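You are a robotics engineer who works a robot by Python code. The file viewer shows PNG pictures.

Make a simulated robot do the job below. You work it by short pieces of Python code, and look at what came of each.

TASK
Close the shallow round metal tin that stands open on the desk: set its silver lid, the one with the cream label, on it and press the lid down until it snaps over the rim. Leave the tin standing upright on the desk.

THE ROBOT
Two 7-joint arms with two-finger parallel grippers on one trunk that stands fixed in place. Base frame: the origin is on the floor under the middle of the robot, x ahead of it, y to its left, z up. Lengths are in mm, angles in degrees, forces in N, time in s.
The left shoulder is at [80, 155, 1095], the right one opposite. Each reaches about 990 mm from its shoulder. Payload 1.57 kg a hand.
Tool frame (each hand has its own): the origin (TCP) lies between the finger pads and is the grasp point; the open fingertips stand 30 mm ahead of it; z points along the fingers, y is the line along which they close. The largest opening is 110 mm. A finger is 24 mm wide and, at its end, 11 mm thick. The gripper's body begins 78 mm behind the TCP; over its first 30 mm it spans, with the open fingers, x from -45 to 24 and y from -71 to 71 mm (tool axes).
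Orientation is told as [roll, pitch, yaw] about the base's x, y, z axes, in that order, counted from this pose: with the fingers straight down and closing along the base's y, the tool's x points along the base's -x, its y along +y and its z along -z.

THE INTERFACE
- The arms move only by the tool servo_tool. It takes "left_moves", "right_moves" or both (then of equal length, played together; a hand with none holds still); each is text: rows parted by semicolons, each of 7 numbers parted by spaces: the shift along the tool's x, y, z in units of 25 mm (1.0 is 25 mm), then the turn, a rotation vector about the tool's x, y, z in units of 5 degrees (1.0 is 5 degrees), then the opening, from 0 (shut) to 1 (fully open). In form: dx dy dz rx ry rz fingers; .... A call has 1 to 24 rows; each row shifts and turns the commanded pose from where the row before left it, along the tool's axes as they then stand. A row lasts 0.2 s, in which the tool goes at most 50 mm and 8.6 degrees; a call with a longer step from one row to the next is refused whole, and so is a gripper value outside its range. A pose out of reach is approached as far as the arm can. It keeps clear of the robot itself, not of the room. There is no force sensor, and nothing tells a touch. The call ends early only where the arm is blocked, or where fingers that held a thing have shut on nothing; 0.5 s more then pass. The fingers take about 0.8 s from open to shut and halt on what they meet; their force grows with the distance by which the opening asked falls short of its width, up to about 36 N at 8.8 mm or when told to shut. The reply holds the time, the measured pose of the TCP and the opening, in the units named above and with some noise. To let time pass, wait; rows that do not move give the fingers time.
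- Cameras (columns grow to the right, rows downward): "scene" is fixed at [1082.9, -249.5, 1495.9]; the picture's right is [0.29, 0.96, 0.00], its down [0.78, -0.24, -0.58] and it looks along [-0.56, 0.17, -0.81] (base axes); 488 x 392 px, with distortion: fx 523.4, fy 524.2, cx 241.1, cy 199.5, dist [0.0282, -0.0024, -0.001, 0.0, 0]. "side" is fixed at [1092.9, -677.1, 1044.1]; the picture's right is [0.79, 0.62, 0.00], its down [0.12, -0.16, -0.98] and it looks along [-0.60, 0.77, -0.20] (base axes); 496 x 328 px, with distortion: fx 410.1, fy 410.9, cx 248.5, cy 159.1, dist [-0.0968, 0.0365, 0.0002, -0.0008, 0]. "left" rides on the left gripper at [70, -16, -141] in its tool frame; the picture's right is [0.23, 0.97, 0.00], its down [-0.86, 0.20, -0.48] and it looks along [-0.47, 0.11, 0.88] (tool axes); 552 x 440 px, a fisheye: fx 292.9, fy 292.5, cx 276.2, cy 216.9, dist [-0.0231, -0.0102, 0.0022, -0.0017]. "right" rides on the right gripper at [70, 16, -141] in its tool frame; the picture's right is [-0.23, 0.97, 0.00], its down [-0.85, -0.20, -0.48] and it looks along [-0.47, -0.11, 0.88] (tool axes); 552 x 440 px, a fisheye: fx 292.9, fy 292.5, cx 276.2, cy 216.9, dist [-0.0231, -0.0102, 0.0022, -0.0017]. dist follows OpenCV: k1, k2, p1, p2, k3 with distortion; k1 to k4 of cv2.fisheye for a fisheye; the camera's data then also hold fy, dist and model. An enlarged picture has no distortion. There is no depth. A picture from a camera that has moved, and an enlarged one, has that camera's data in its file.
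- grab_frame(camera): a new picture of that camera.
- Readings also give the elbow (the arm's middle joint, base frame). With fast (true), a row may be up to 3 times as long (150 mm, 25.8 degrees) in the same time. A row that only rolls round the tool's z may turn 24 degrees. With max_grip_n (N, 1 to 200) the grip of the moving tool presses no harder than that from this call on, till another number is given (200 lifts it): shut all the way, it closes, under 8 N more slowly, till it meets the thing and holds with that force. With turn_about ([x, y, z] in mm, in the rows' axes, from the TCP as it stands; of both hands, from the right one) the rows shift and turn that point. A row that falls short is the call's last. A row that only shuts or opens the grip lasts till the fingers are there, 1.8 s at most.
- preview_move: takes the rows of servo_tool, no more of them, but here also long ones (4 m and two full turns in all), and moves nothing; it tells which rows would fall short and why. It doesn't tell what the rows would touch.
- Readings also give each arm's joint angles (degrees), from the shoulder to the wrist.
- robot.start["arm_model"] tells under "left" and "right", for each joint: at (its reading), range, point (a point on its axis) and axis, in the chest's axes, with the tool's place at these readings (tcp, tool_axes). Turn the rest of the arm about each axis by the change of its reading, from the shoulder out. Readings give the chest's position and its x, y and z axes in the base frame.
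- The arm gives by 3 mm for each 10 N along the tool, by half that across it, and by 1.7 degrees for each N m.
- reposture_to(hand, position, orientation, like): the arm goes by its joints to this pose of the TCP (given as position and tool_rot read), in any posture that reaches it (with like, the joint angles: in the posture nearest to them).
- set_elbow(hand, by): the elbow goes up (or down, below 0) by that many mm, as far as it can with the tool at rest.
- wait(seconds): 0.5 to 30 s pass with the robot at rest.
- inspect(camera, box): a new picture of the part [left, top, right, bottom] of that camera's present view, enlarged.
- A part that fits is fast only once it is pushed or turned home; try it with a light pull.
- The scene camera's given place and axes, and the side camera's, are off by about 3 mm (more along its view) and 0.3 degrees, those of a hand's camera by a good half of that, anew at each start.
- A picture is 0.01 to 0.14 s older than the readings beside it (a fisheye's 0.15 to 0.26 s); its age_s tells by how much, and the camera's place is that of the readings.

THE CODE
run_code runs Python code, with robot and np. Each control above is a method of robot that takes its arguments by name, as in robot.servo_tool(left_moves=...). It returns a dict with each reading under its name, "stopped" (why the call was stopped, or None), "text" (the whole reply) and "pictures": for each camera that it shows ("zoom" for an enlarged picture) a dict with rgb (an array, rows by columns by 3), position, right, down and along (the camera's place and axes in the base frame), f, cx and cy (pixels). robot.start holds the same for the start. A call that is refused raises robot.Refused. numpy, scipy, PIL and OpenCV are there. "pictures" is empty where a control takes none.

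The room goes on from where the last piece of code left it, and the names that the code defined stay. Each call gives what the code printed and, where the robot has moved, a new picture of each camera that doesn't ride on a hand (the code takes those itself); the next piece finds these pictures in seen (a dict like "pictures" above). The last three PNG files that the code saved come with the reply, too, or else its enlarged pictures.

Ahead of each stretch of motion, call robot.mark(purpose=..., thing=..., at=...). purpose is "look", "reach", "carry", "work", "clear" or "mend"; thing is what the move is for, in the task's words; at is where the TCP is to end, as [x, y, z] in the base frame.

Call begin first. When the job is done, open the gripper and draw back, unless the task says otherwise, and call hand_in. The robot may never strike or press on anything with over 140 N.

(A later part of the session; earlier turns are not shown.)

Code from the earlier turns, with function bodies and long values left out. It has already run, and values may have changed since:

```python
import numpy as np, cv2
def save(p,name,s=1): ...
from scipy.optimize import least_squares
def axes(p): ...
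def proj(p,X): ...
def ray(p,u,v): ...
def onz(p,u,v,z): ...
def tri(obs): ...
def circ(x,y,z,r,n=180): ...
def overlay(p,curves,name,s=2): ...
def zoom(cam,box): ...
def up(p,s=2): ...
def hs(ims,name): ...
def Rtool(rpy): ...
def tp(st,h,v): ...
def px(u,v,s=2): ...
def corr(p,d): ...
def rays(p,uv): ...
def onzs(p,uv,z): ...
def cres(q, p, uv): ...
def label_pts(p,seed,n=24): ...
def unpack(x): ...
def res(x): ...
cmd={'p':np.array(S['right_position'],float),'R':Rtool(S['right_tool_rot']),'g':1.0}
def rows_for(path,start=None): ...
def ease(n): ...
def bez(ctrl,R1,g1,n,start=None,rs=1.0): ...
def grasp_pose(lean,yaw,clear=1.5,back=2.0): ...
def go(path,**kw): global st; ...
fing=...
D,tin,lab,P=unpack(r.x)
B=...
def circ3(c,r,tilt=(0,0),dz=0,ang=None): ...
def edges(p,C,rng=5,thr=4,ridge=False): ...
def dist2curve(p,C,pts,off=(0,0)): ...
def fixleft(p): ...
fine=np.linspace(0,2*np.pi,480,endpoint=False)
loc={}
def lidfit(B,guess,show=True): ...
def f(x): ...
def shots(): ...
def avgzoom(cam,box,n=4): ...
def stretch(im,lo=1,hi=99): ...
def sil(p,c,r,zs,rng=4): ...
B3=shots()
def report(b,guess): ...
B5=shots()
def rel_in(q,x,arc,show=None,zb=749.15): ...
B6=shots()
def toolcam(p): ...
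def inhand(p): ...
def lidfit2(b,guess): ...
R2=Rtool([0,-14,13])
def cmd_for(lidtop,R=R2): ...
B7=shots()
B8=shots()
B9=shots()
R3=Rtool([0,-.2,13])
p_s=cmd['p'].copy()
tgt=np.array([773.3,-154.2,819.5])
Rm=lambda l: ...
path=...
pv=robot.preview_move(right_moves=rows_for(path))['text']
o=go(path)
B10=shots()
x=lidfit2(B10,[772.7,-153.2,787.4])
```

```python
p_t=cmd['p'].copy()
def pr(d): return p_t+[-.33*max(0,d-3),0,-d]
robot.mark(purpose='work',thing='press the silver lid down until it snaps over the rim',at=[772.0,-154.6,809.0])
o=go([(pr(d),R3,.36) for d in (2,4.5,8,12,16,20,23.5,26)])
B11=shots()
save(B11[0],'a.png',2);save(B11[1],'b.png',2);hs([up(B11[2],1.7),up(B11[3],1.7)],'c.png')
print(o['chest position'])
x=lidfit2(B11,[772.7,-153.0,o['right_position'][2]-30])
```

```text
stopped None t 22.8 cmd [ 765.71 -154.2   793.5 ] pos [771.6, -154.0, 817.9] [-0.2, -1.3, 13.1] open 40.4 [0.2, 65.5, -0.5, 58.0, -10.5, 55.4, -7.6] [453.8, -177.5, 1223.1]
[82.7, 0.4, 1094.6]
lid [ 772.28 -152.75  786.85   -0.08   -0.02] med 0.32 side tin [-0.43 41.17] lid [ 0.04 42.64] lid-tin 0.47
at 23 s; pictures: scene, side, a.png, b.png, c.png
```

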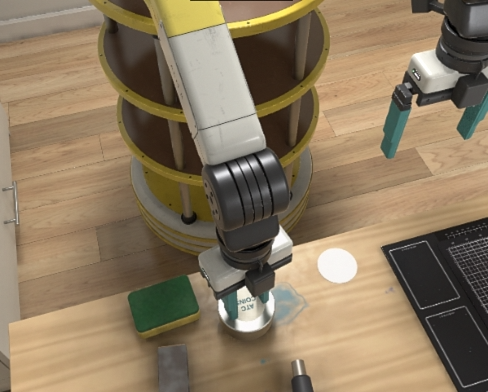

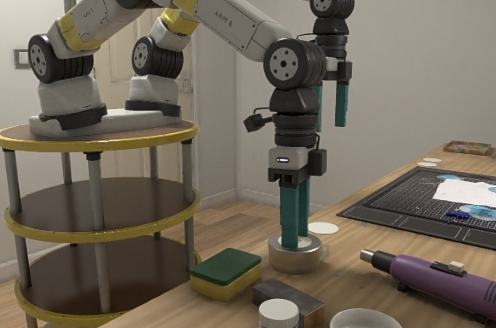

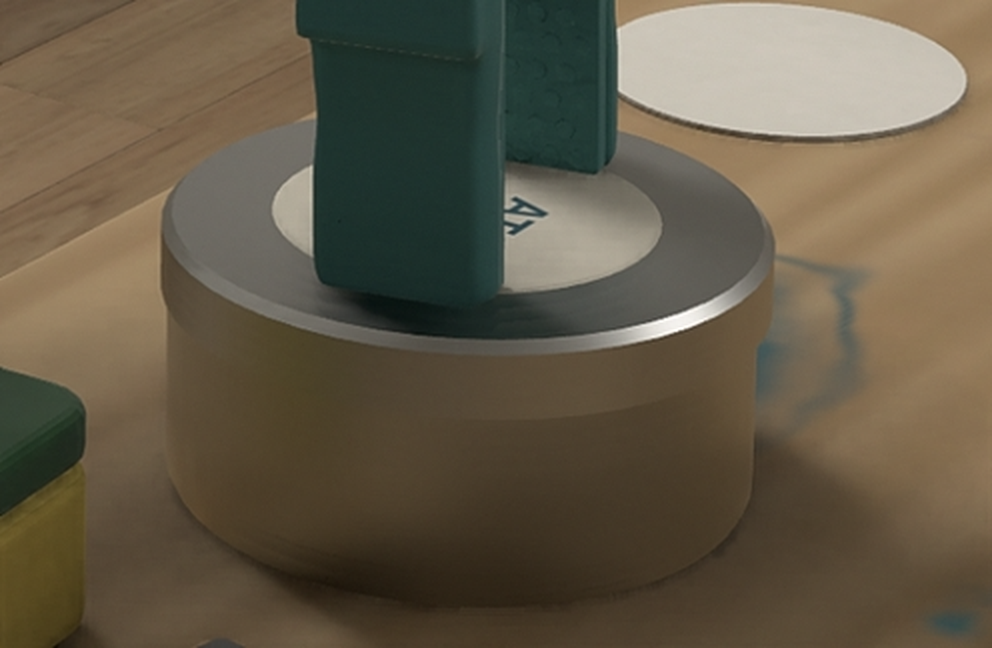

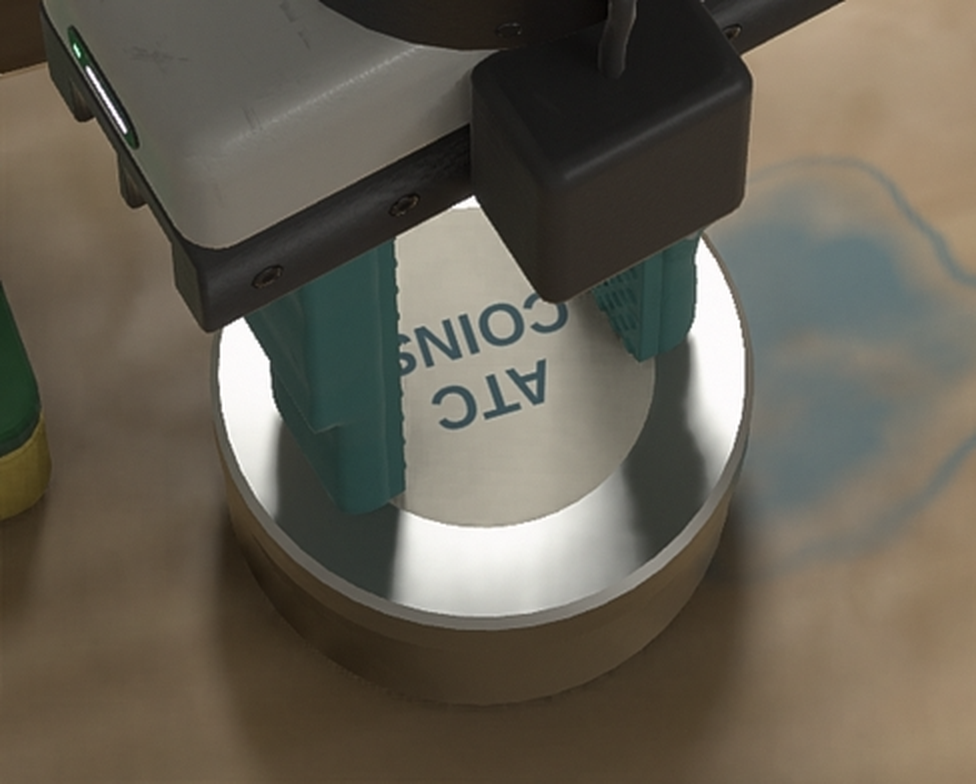

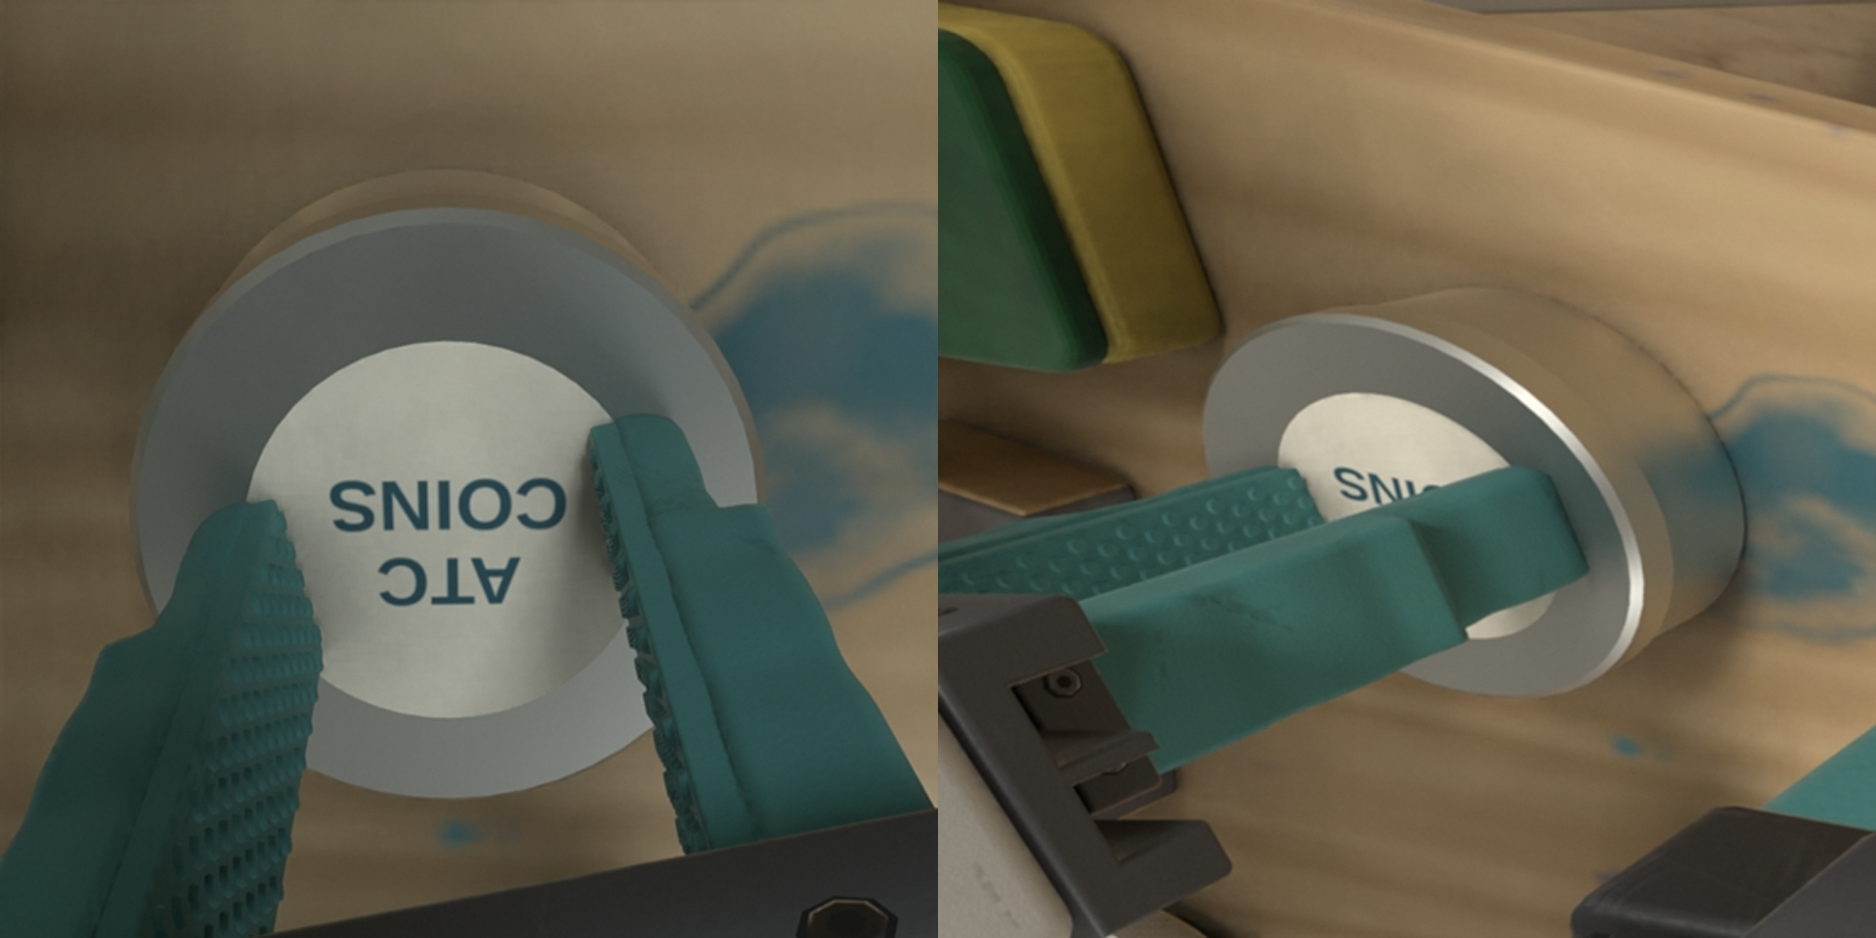

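```python
def shift(a,b,roi):
    g=lambda p:cv2.GaussianBlur(cv2.cvtColor(p['rgb'],cv2.COLOR_RGB2GRAY).astype(np.float32),(0,0),1.2)[roi[1]:roi[3],roi[0]:roi[2]]
    w=np.eye(2,3,dtype=np.float32); cc,w=cv2.findTransformECC(g(a),g(b),w,cv2.MOTION_TRANSLATION,(3,200,1e-6)); return w[:,2]
B12=shots()
for n,b in dict(B3=B3,B5=B5,B6=B6,B7=B7,B8=B8,B9=B9,B10=B10,B11=B11,B12=B12).items():
    print(n,shift(B[3],b[3],(5,5,150,225)),shift(B[3],b[3],(485,205,550,390)),b[3]['position'],b[3]['along'].round(4).tolist())
print(st['text'])
x=lidfit2(B12,[772.3,-152.8,786.9])
rel_in(corr(B12[1],loc['scene']),x,(-80,45))
q=corr(B12[1],loc['scene']); print(sil(q,x,42.6,np.arange(783,785.5,.5)))
save(zoom('scene',[195,265,299,349]),'a.png',2)
```

```text
B3 [1.23 0.9 ] [1.27 0.35] [ 600.1  132.4 1099.1] [0.4639, 0.1082, -0.8793]
B5 [1.18 1.09] [1.42 0.55] [ 599.5  131.4 1098.9] [0.4655, 0.1083, -0.8784]
B6 [0.29 0.99] [2.22 0.67] [ 599.4  131.5 1098.8] [0.4655, 0.1082, -0.8785]
B7 [-0.34  0.4 ] [2.01 0.28] [ 599.8  131.1 1098.6] [0.4653, 0.1085, -0.8785]
B8 [0.14 0.39] [2.06 0.28] [ 599.8  131.1 1098.7] [0.4653, 0.1085, -0.8785]
B9 [0.36 0.68] [2.99 0.37] [ 599.7  131.2 1098.7] [0.4653, 0.1084, -0.8785]
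B10 [-0.6  -1.09] [ 0.97 -0.96] [ 599.7  131.1 1098.7] [0.4653, 0.1084, -0.8785]
B11 [ 0.35 -0.74] [ 0.97 -0.9 ] [ 599.3  131.5 1099. ] [0.4656, 0.1081, -0.8783]
B12 [ 0.37 -0.75] [ 0.97 -0.92] [ 599.3  131.5 1099. ] [0.4656, 0.1081, -0.8783]
time_s: 22.8
left_position: [669.4, 147.8, 956.2]
left_tool_rot: [0.0, 0.1, 0.1]
left_opening: 110.2
left_joint angles: [-5.9, 40.2, -5.5, 85.5, -6.9, 54.8, 5.7]
left_elbow: [362.0, 174.6, 1369.4]
right_position: [771.6, -154.0, 817.9]
right_tool_rot: [-0.2, -1.3, 13.1]
right_opening: 40.4
right_joint angles: [0.2, 65.5, -0.5, 58.0, -10.5, 55.4, -7.6]
right_elbow: [453.8, -177.5, 1223.1]
right joints allow a turn about the tool's z of: [210.0, -180.0]
chest position: [82.7, 0.4, 1094.6]
chest axes: [[1.0, 0.0, -0.0022], [0.0, 1.0, -0.0004], [0.0022, 0.0004, 1.0]]
lid [ 772.28 -152.74  786.84   -0.07   -0.03] med 0.33 side tin [-0.44 41.18] lid [ 0.04 42.64] lid-tin 0.48
lid [ 772.48 -152.75   26.73] tin [ 771.53 -153.27   41.02] 66 lid-tin [0.95 0.52] across view [-0.3  -0.95] -0.781649948529597
(array([-0.24, 41.18]), array([0.3 , 0.95]))
at 23 s; pictures: a.png
```

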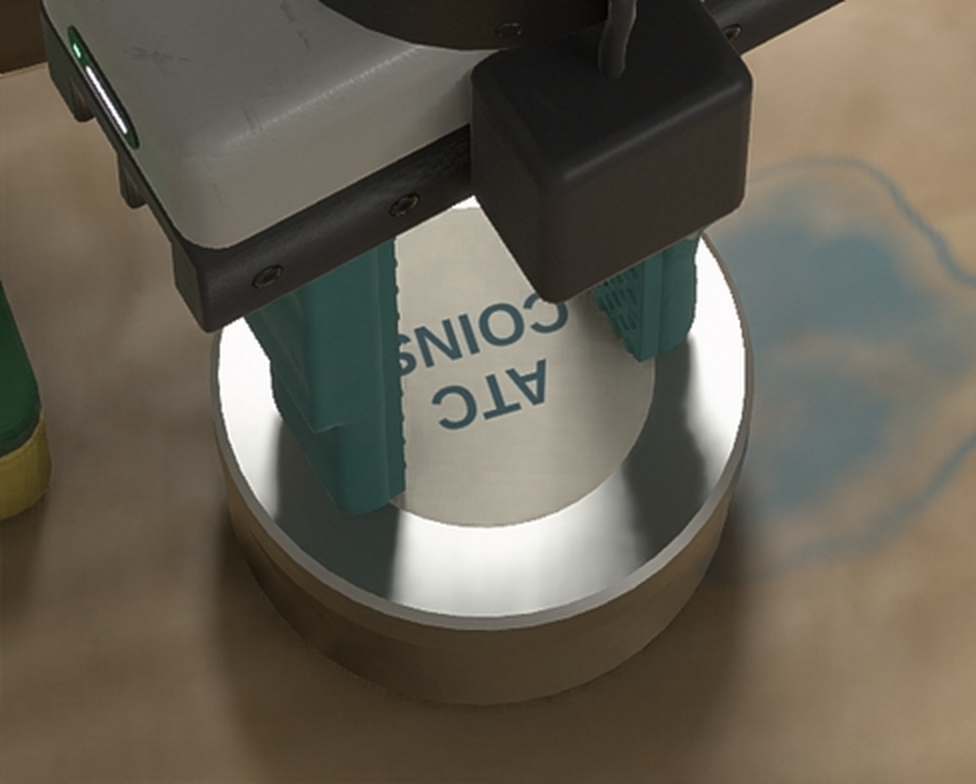

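```python
p_u=cmd['p'].copy()
robot.mark(purpose='work',thing='press the silver lid down until it snaps over the rim',at=[772.0,-154.6,809.0])
o=go([(p_u+np.array([2.2,-.6,-9])*s,R3,.36) for s in (.2,.5,.8,1)])
B13=shots()
save(B13[0],'a.png',2);save(B13[1],'b.png',2)
print(o['chest position'],o['chest axes'])
x=lidfit2(B13,[772.5,-153.0,o['right_position'][2]-31])
```

```text
stopped None t 23.7 cmd [ 767.91 -154.8   784.5 ] pos [771.8, -153.9, 817.6] [-0.1, -1.0, 13.0] open 40.4 [0.3, 66.2, -0.4, 56.8, -10.4, 56.4, -7.8] [454.2, -176.1, 1217.4]
[80.4, 1.6, 1093.7] [[1.0, 0.0, -0.0009], [0.0, 1.0, -0.0007], [0.0009, 0.0007, 1.0]]
lid [ 772.3  -152.66  786.7    -0.1     0.18] med 0.32 side tin [-0.52 41.18] lid [ 0.06 42.64] lid-tin 0.5800000000000001
at 24 s; pictures: scene, side, a.png, b.png
```

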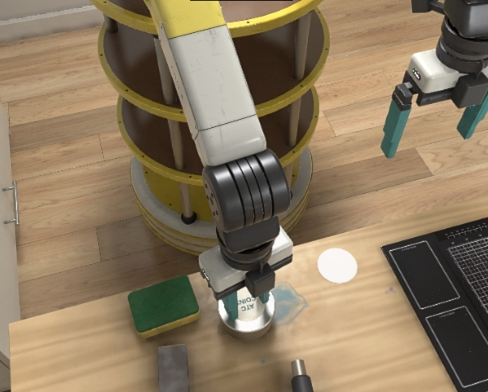

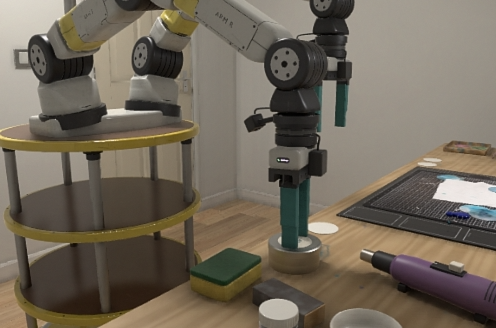

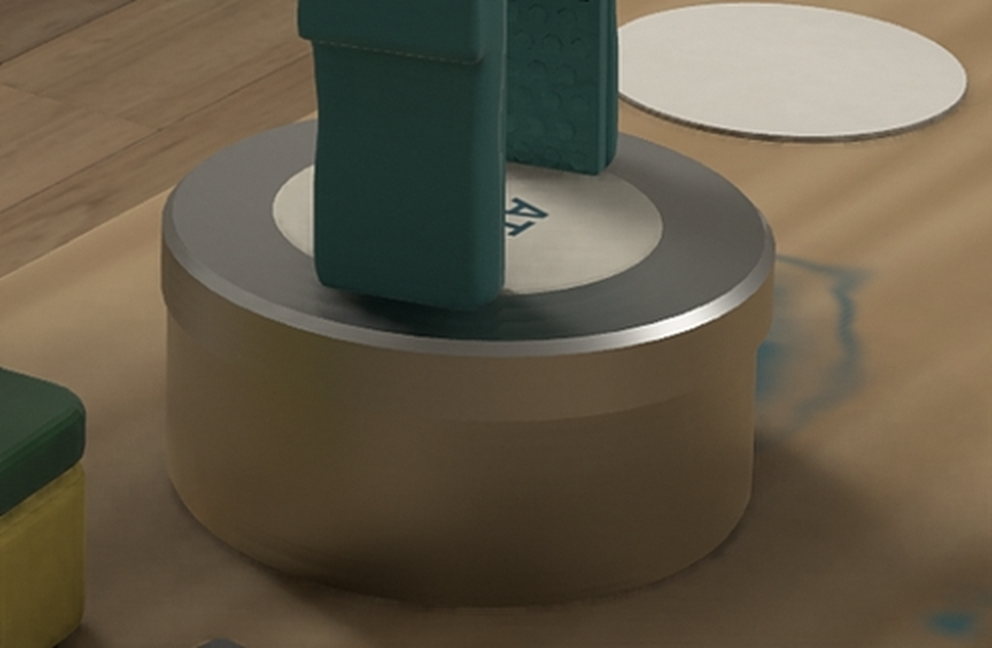

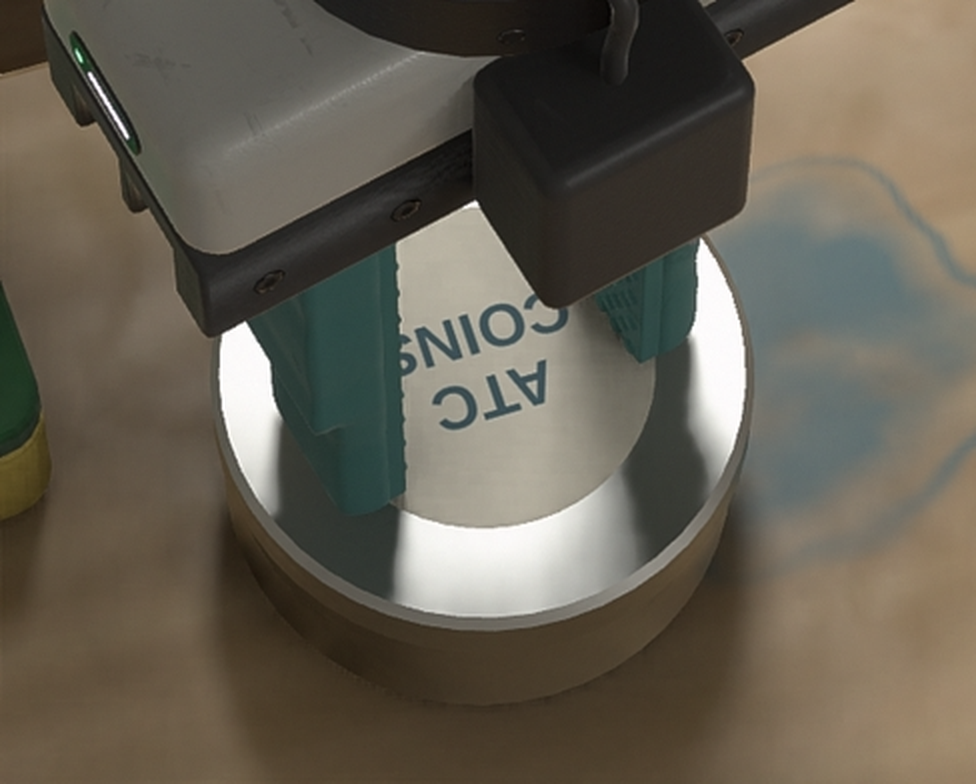

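```python
robot.mark(purpose='reach',thing='rim of the silver lid, to try it with a light pull',at=[772.0,-154.2,809.0])
p_o=np.array([773.0,-154.0,821.0])
path=bez([p_t+[0,0,-3],p_o],R3,.36,5)+[(p_o+[0,0,.5],R3,.9)]
o=go(path)
B14=shots()
save(B14[0],'a.png',2);save(B14[1],'b.png',2);hs([up(B14[2],1.7),up(B14[3],1.7)],'c.png')
x=lidfit2(B14,[772.5,-153.0,787])
rel_in(corr(B14[1],loc['scene']),x,(-80,45))
```

```text
stopped None t 25.8 cmd [ 773.  -154.   821.5] pos [771.4, -153.1, 822.1] [-0.2, -0.1, 13.0] open 98.7 [-0.1, 65.5, -0.6, 56.9, -10.4, 57.7, -7.7] [452.2, -174.8, 1220.0]
lid [ 772.64 -152.49  787.3     0.25    0.  ] med 0.24 side tin [-0.7  41.18] lid [ 0.16 42.6 ] lid-tin 0.86
lid [ 772.65 -152.55   26.96] tin [ 771.45 -153.09   41.1 ] 66 lid-tin [1.2  0.54] across view [-0.3  -0.95] -0.8771824076900123
at 26 s; pictures: scene, side, a.png, b.png, c.png
```

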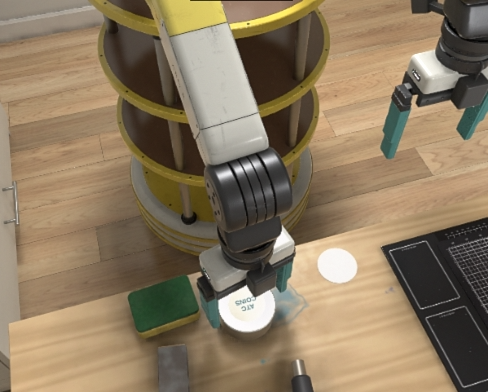

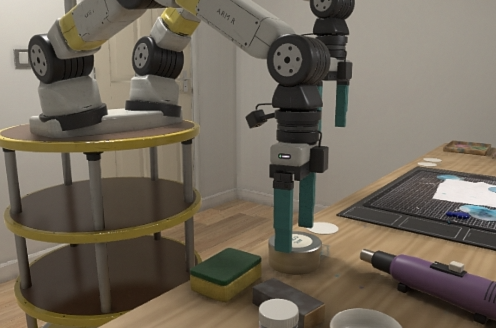

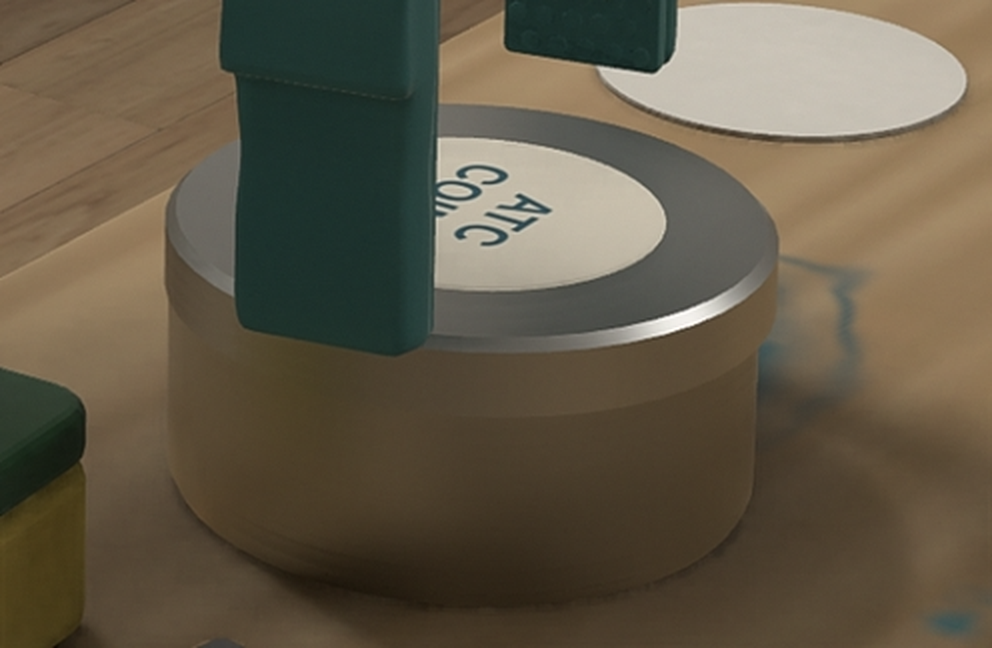

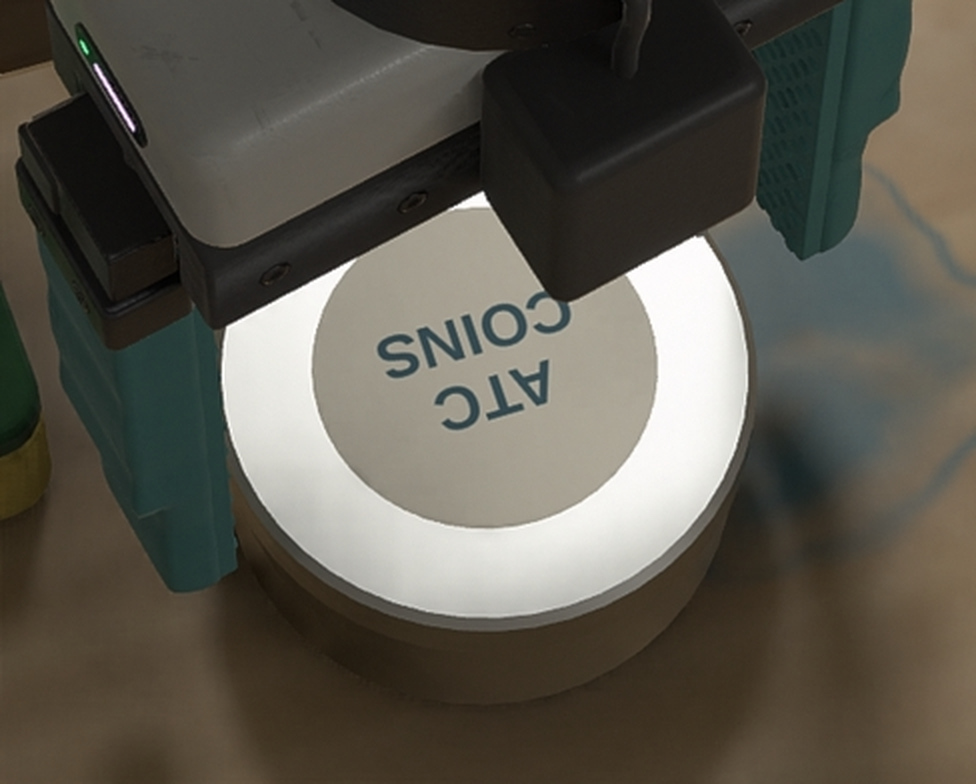

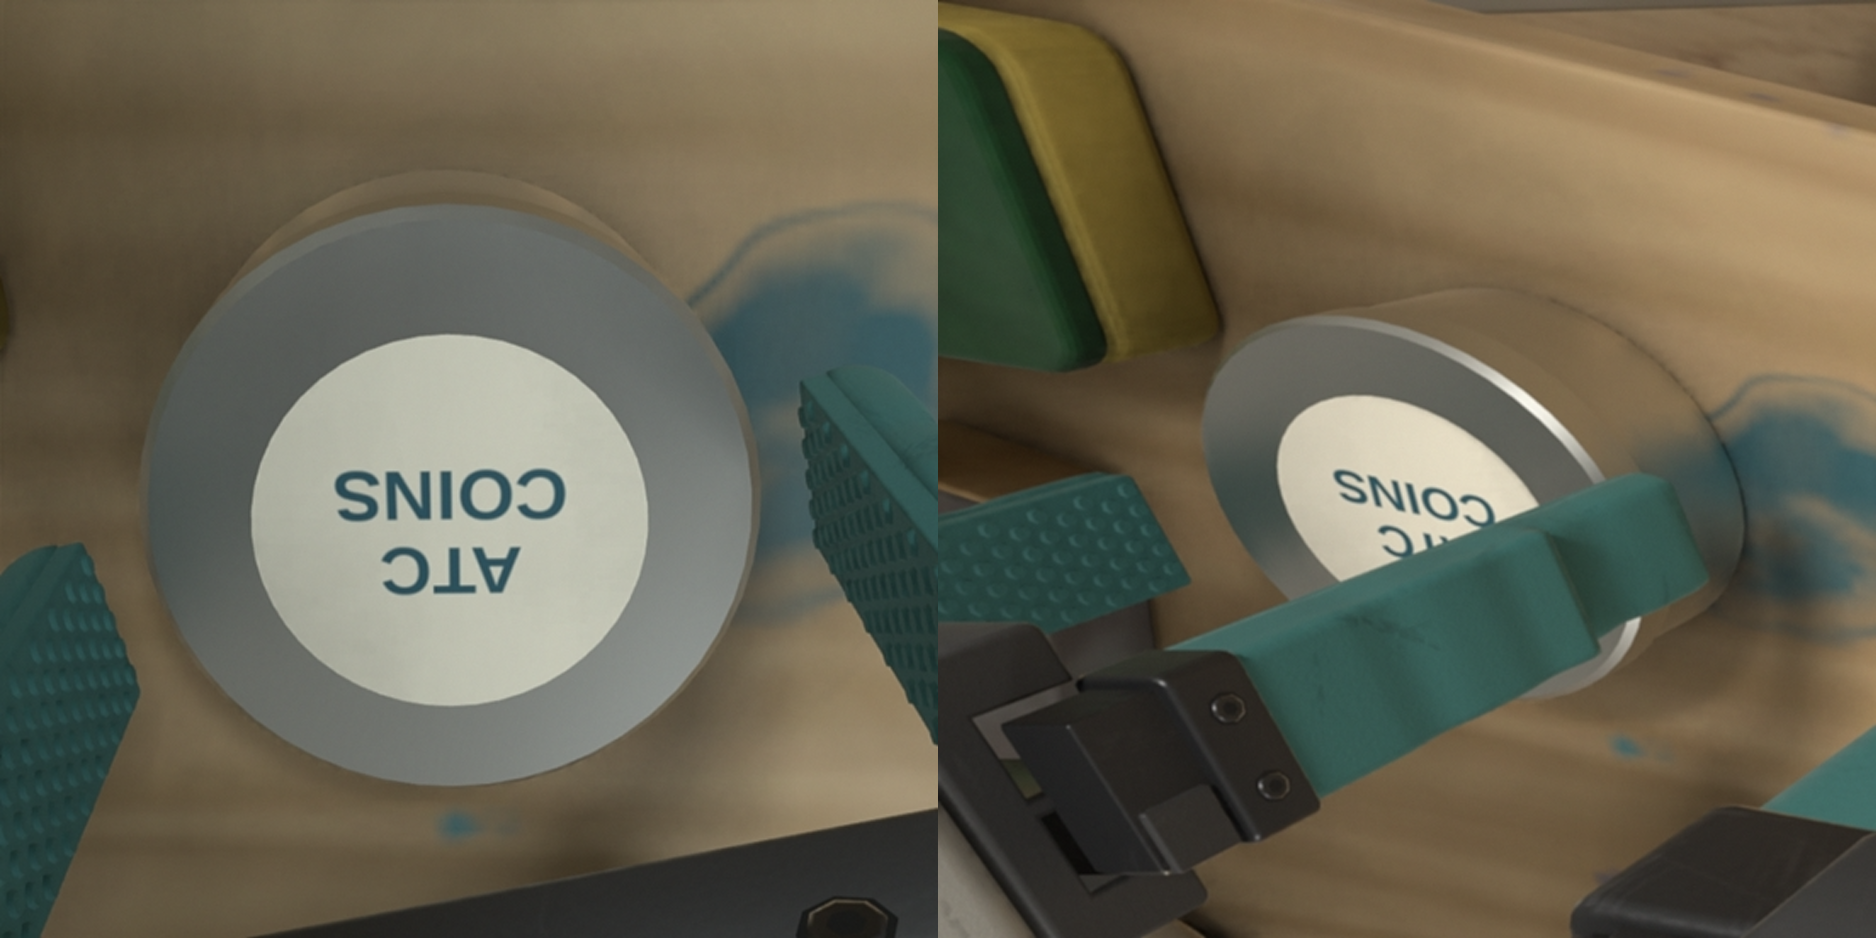

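```python
tgt=np.array([773.3,-154.1,806.6])
robot.mark(purpose='mend',thing='silver lid: grip it and try it with a light pull',at=[772.5,-154.0,812.0])
o=go(bez([tgt],R3,.9,4)+[(tgt,R3,.66)])
B15=shots(); x15=lidfit2(B15,[772.6,-152.5,787.3]); c15=cmd['p'].copy()
o=go(bez([tgt+[0,0,4]],R3,.66,2))
B16=shots(); x=lidfit2(B16,[772.6,-152.5,791])
save(B15[0],'a.png',2);save(B16[0],'b.png',2)
```

```text
stopped None t 27.5 cmd [ 773.3 -154.1  806.6] pos [773.5, -154.5, 807.4] [-0.1, -0.1, 13.0] open 86.1 [0.1, 67.2, -0.6, 55.9, -10.4, 56.9, -7.7] [458.3, -175.0, 1212.9]
lid [ 772.51 -152.52  787.43    0.04    0.39] med 0.24 side tin [-0.57 41.19] lid [ 0.19 42.65] lid-tin 0.76
stopped None t 28.2 cmd [ 773.3 -154.1  810.6] pos [773.3, -153.9, 811.4] [-0.1, -0.1, 13.0] open 86.0 [0.1, 66.6, -0.6, 56.4, -10.4, 57.1, -7.7] [453.8, -174.2, 1213.3]
lid [ 771.72 -152.71  792.14   -0.13    0.79] med 0.22 side tin [ 0.22 41.2 ] lid [ 0.26 42.62] lid-tin 0.04000000000000001
at 28 s; pictures: scene, side, a.png, b.png
```

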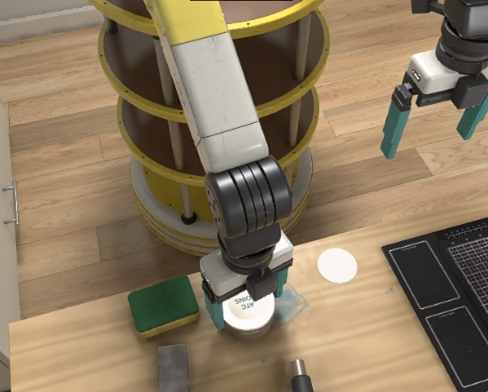

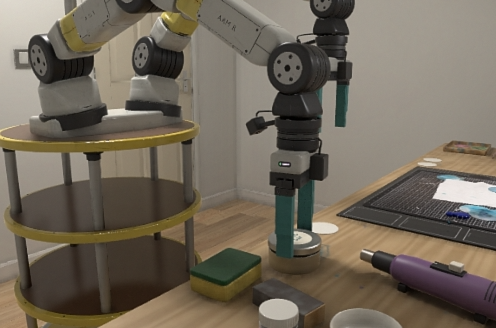

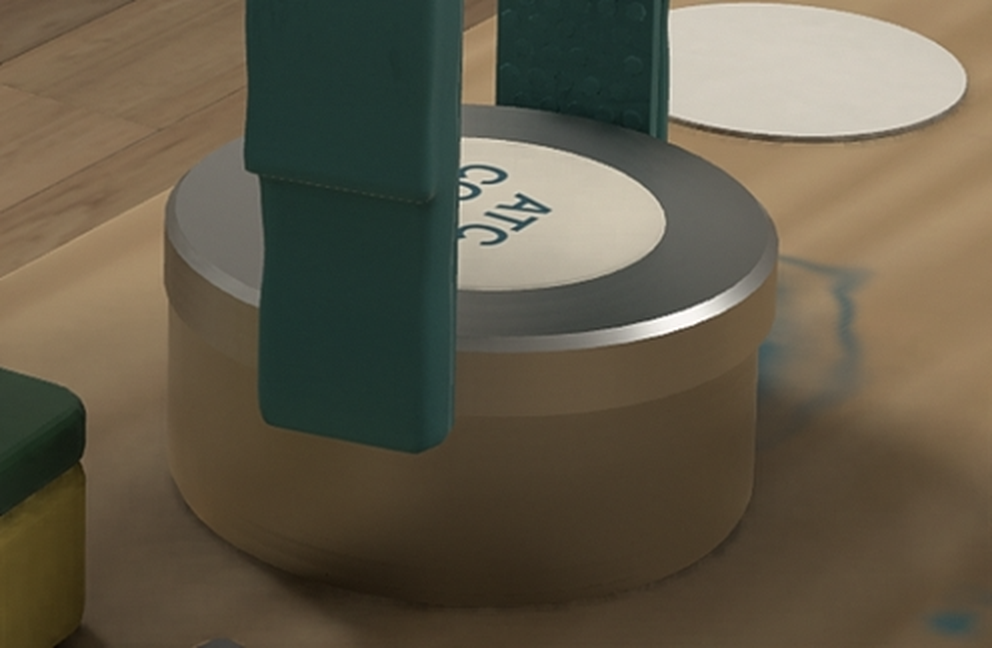

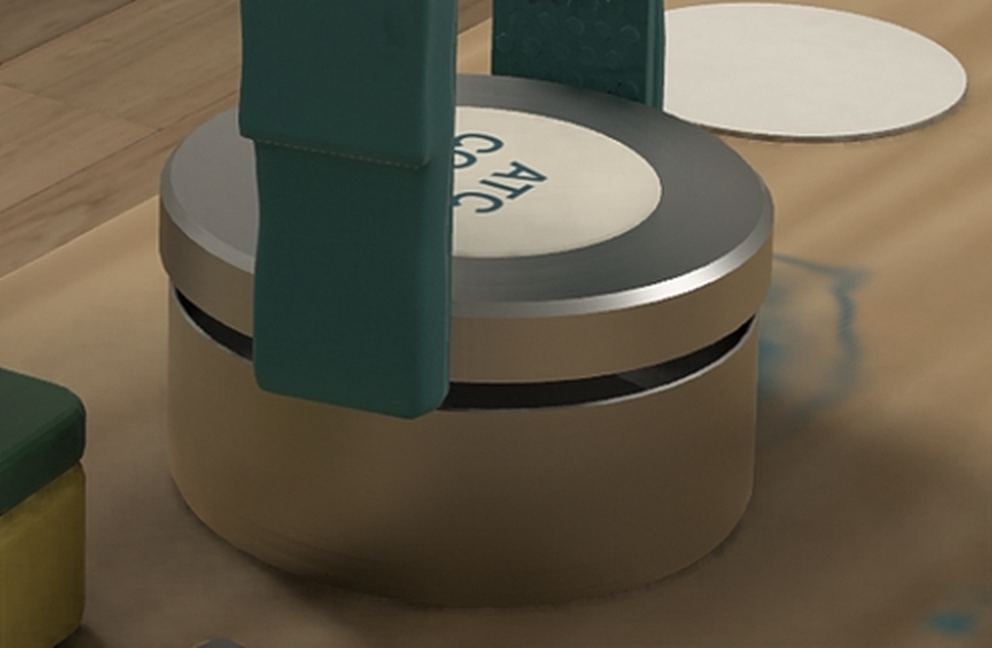

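```python
u=np.array([np.cos(np.radians(13)),np.sin(np.radians(13)),0])
tc=np.array([772.2,-153.1,776.65])
v_b=R3.T@(np.array([772.0,-152.65,792.14-10.7])-cmd['p'])
def pose_b(Pb,tilt):
    R=Rtool([0,-.5-tilt,13]); return np.array(Pb)-R@v_b,R,.66
path=[pose_b(tc+du*u+[0,0,dz],t) for du,dz,t in ((-.5,7.5,.4),(-1,12,1.4),(-1.5,14,2.6),(-1.9,12,3.6),(-2,8,4),(-2,4.5,4),(-2,2.2,4),(-2,.7,4))]
robot.mark(purpose='mend',thing='hook the silver lid over the rim of the tin',at=[float(v) for v in path[-1][0]])
o=go(path)
B17=shots()
def lidfit3(b,guess,tilt=(0,0)):
    V=[corr(b[0],loc['side']),corr(b[1],loc['scene'])]; x=np.r_[guess,tilt]
    for rng in (10,4):
        Es=[edges(q,circ3(x,27.05,x[3:5]),rng,6) for q in V]
        rr=least_squares(lambda x:np.concatenate([dist2curve(q,circ3(x,27.05,x[3:5],ang=fine),E) for q,E in zip(V,Es)]),x,loss='soft_l1',f_scale=.4); x=rr.x
    Pb=circ3(x,1,x[3:5],-10.7).mean(0)
    print('lid top',x,'bottom centre',Pb,'rel tc',Pb-tc,'tin side shift',sil(V[0],tc,41,np.arange(756,763,1.))[0]); return x
x=lidfit3(B17,[769.6,-153.7,788],(.9,-3.9))
save(B17[0],'a.png',2);save(B17[1],'b.png',2);hs([up(B17[2],1.7),up(B17[3],1.7)],'c.png')
```

```text
stopped None t 30.0 cmd [ 769.42 -155.49  806.5 ] pos [769.7, -155.2, 808.7] [0.1, -4.4, 13.0] open 86.0 [0.7, 63.2, -0.4, 64.4, -10.5, 48.1, -7.6] [451.4, -183.9, 1234.8]
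lid top [ 769.43 -153.59  788.64    1.06   -3.79] bottom centre [ 770.14 -153.39  777.97] rel tc [-2.06 -0.29  1.32] tin side shift [ 0.   41.16]
at 30 s; pictures: scene, side, a.png, b.png, c.png
```

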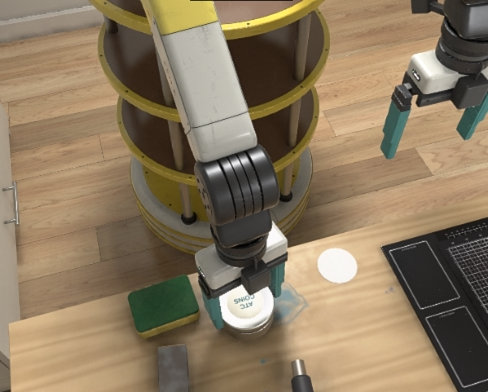

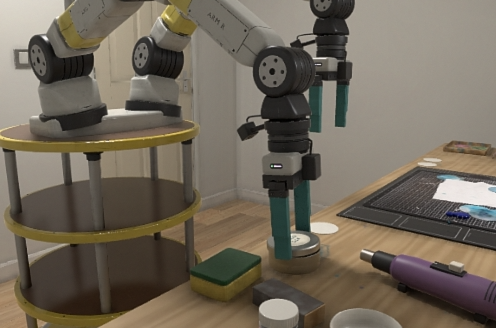

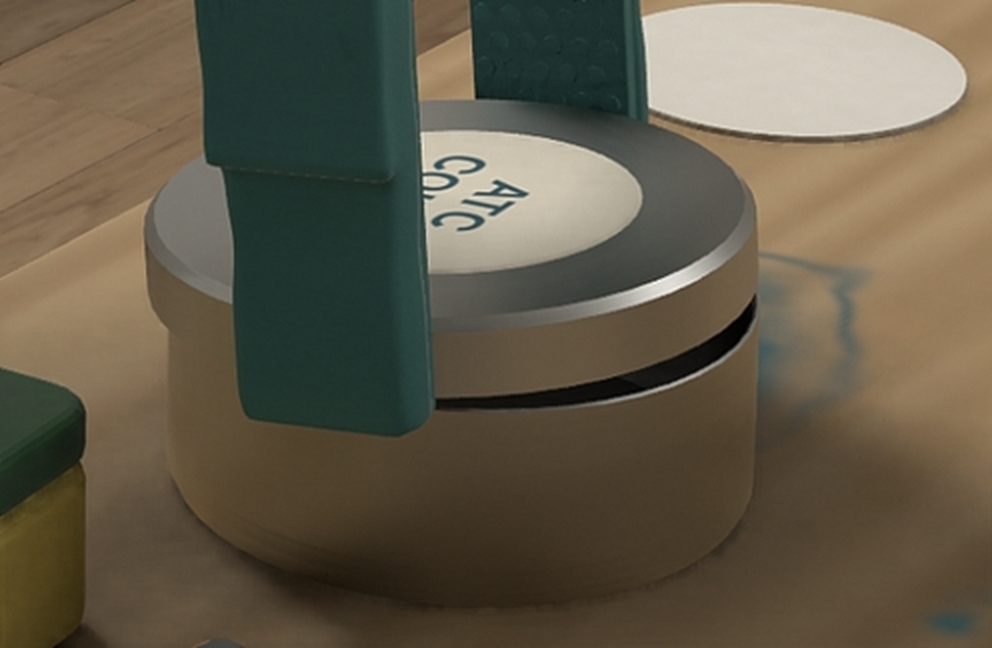

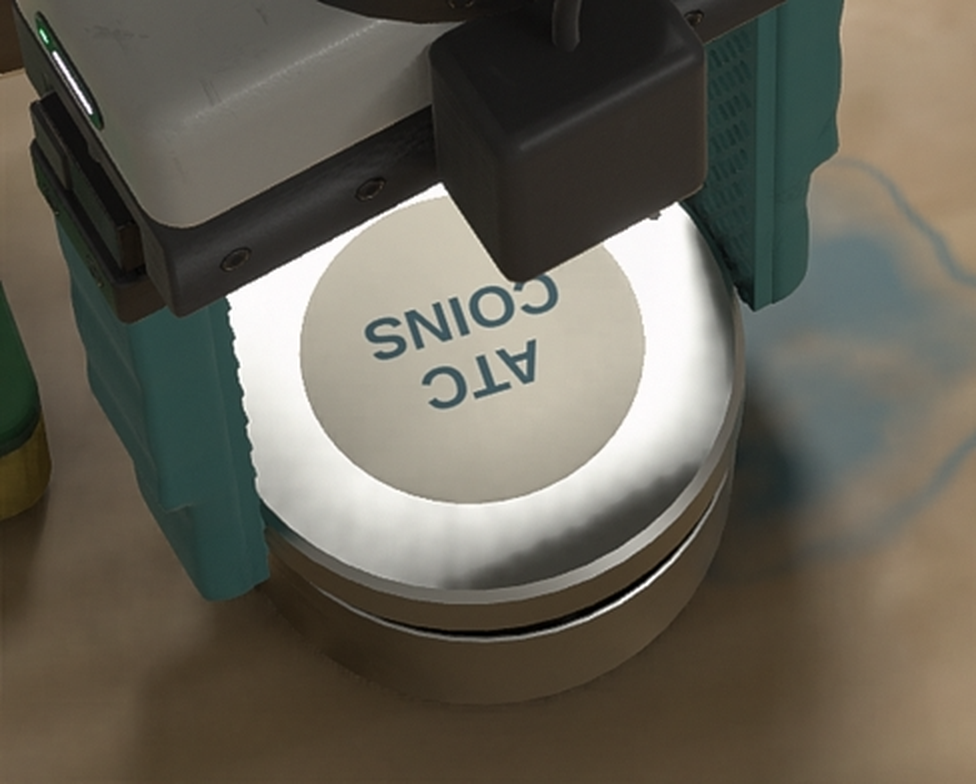

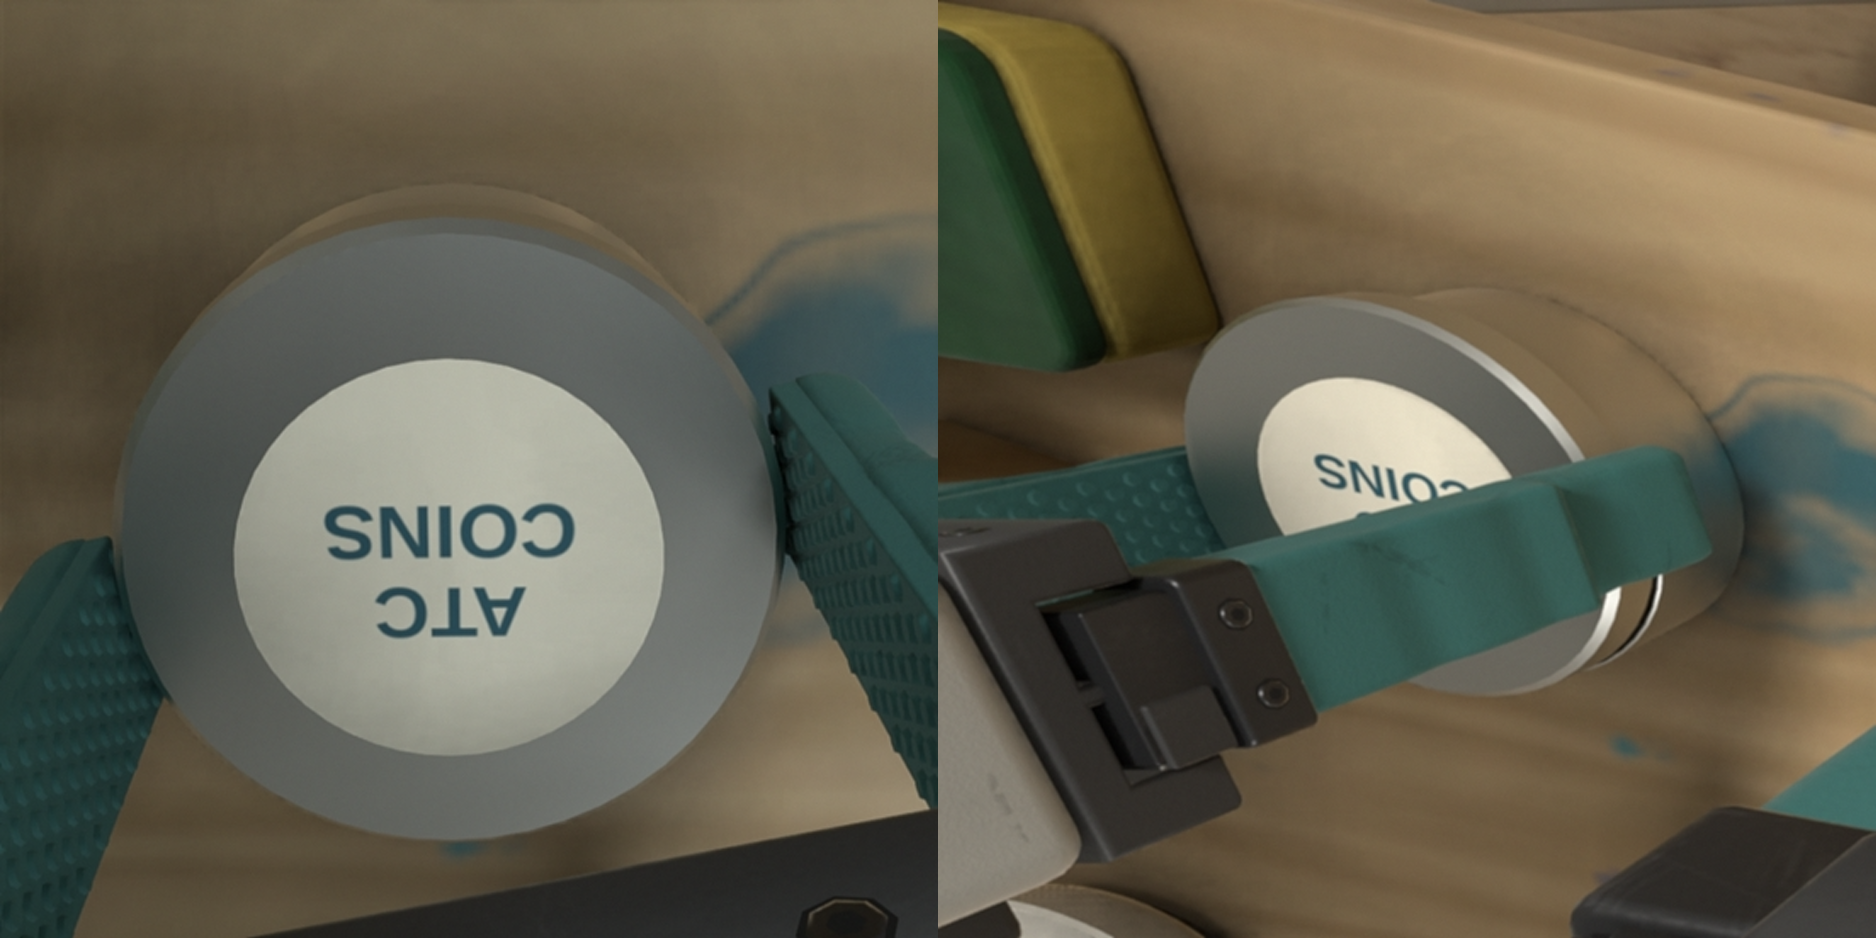

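```python
path=[pose_b(tc+du*u+[0,0,dz],t) for du,dz,t in ((-1.4,.2,4),(-.2,0,4),(1,0,4),(1.8,0,4))]
robot.mark(purpose='mend',thing='centre the silver lid against the rim of the tin',at=[float(v) for v in path[-1][0]])
o=go(path)
B18=shots()
x=lidfit3(B18,[773.1,-152.7,788],(.9,-3.9))
def rimfit(b,c0):
    V=[corr(b[0],loc['side']),corr(b[1],loc['scene'])]; An=[np.radians(np.linspace(-50,20,30)),np.radians(np.linspace(-45,30,30))]
    c=np.array(c0,float)
    for rng in (4,2):
        Es=[edges(q,circ3(c,40.63,ang=a),rng,3,True)[1:-1] for q,a in zip(V,An)]
        rr=least_squares(lambda d:np.concatenate([dist2curve(q,circ3([d[0],d[1],c[2]],40.63,ang=fine),E) for q,E in zip(V,Es) if len(E)]),c[:2],loss='soft_l1',f_scale=.3); c[:2]=rr.x
    print('rim rel tc',c-tc,[len(E) for E in Es])
rimfit(B17,tc)
for b in (B17,B18): rel_in(corr(b[1],loc['scene']),np.r_[x[:2] if b is B18 else [771,-153.3],x[2]],(-80,45))
save(B18[0],'a.png',2);save(B18[1],'b.png',2)
```

```text
stopped None t 30.9 cmd [ 773.12 -154.64  805.8 ] pos [773.2, -153.5, 806.8] [0.1, -4.4, 13.0] open 86.0 [0.7, 63.9, -0.3, 63.1, -10.4, 48.7, -7.6] [449.7, -182.2, 1228.0]
lid top [ 772.81 -152.64  787.27    1.11   -3.91] bottom centre [ 773.54 -152.43  776.6 ] rel tc [ 1.34  0.67 -0.05] tin side shift [ 1.28 40.3 ]
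rim rel tc [ 0.14 -0.24  0.  ] [28, 28]
lid [ 768.47 -153.38   26.86] tin [ 766.56 -153.31   41.3 ] 25 lid-tin [ 1.91 -0.07] across view [-0.3  -0.96] -0.4968298234834534
lid [ 772.42 -152.61   26.83] tin [ 773.38 -152.95   42.22] 50 lid-tin [-0.97  0.34] across view [-0.3  -0.95] -0.03551666555378141
at 31 s; pictures: scene, side, a.png, b.png
```

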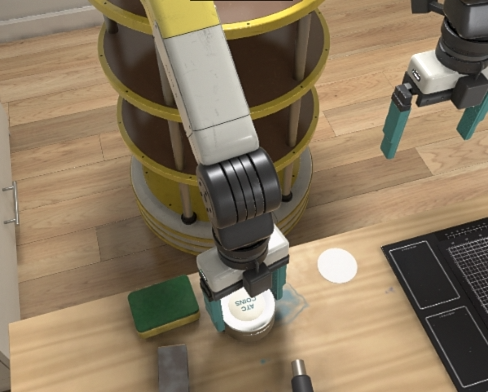

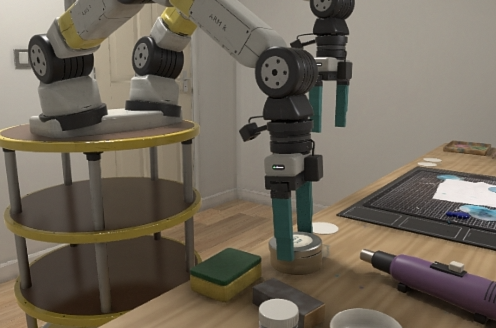

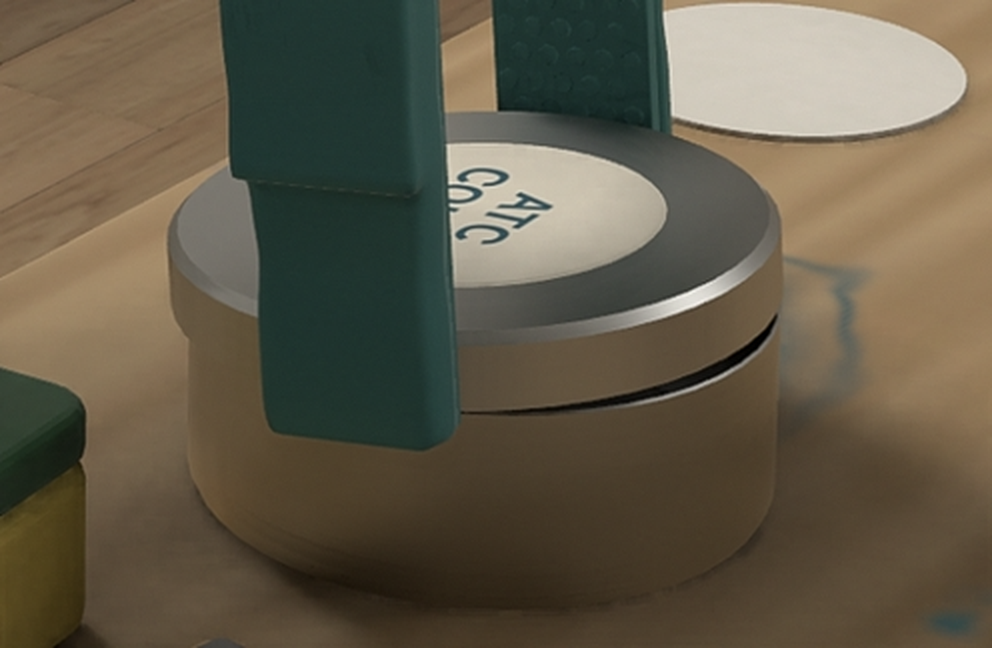

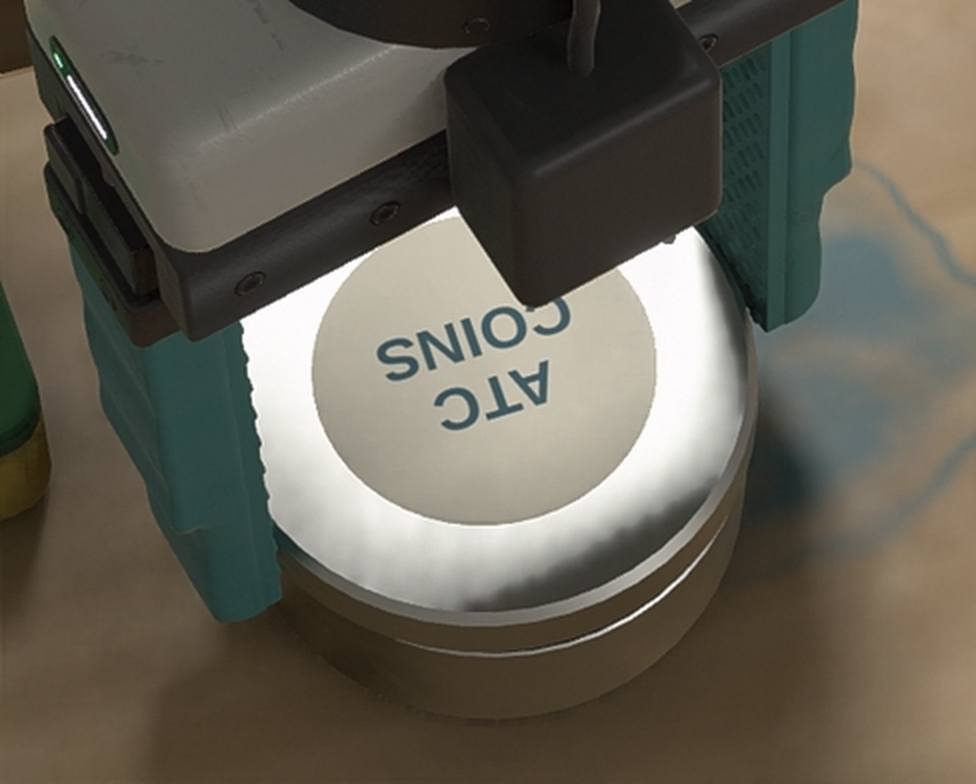

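```python
rimfit(B18,tc+[3,.7,0])
print(sil(corr(B18[0],loc['side']),tc+[3,.7,0],41,np.arange(756,763,1.)))
for b in (B15,B16,B17,B18):
    q=toolcam(b[2]); label_pts(b[2],(265,260),24)
W1=zoom('side',[296,243,332,267]); W2=zoom('scene',[232,305,282,345]); W3=zoom('left',[50,150,100,205])
save(W1,'a.png',2);save(W2,'b.png',2);save(W3,'c.png',2)
```

```text
rim rel tc [2.94 0.72 0.  ] [23, 27]
(array([-0.04, 41.12]), array([0.86, 0.52]))
ellipse 263.2400207519531 327.44244384765625 232.42257690429688 251.50247192382812 90.52263641357422
ellipse 263.6139221191406 327.3995666503906 233.00802612304688 251.80984497070312 90.31048583984375
ellipse 263.6554260253906 327.3403015136719 232.51296997070312 251.67843627929688 90.1776123046875
ellipse 263.6092529296875 327.3464660644531 232.7747344970703 251.84109497070312 89.89801025390625
at 31 s; pictures: a.png, b.png, c.png
```

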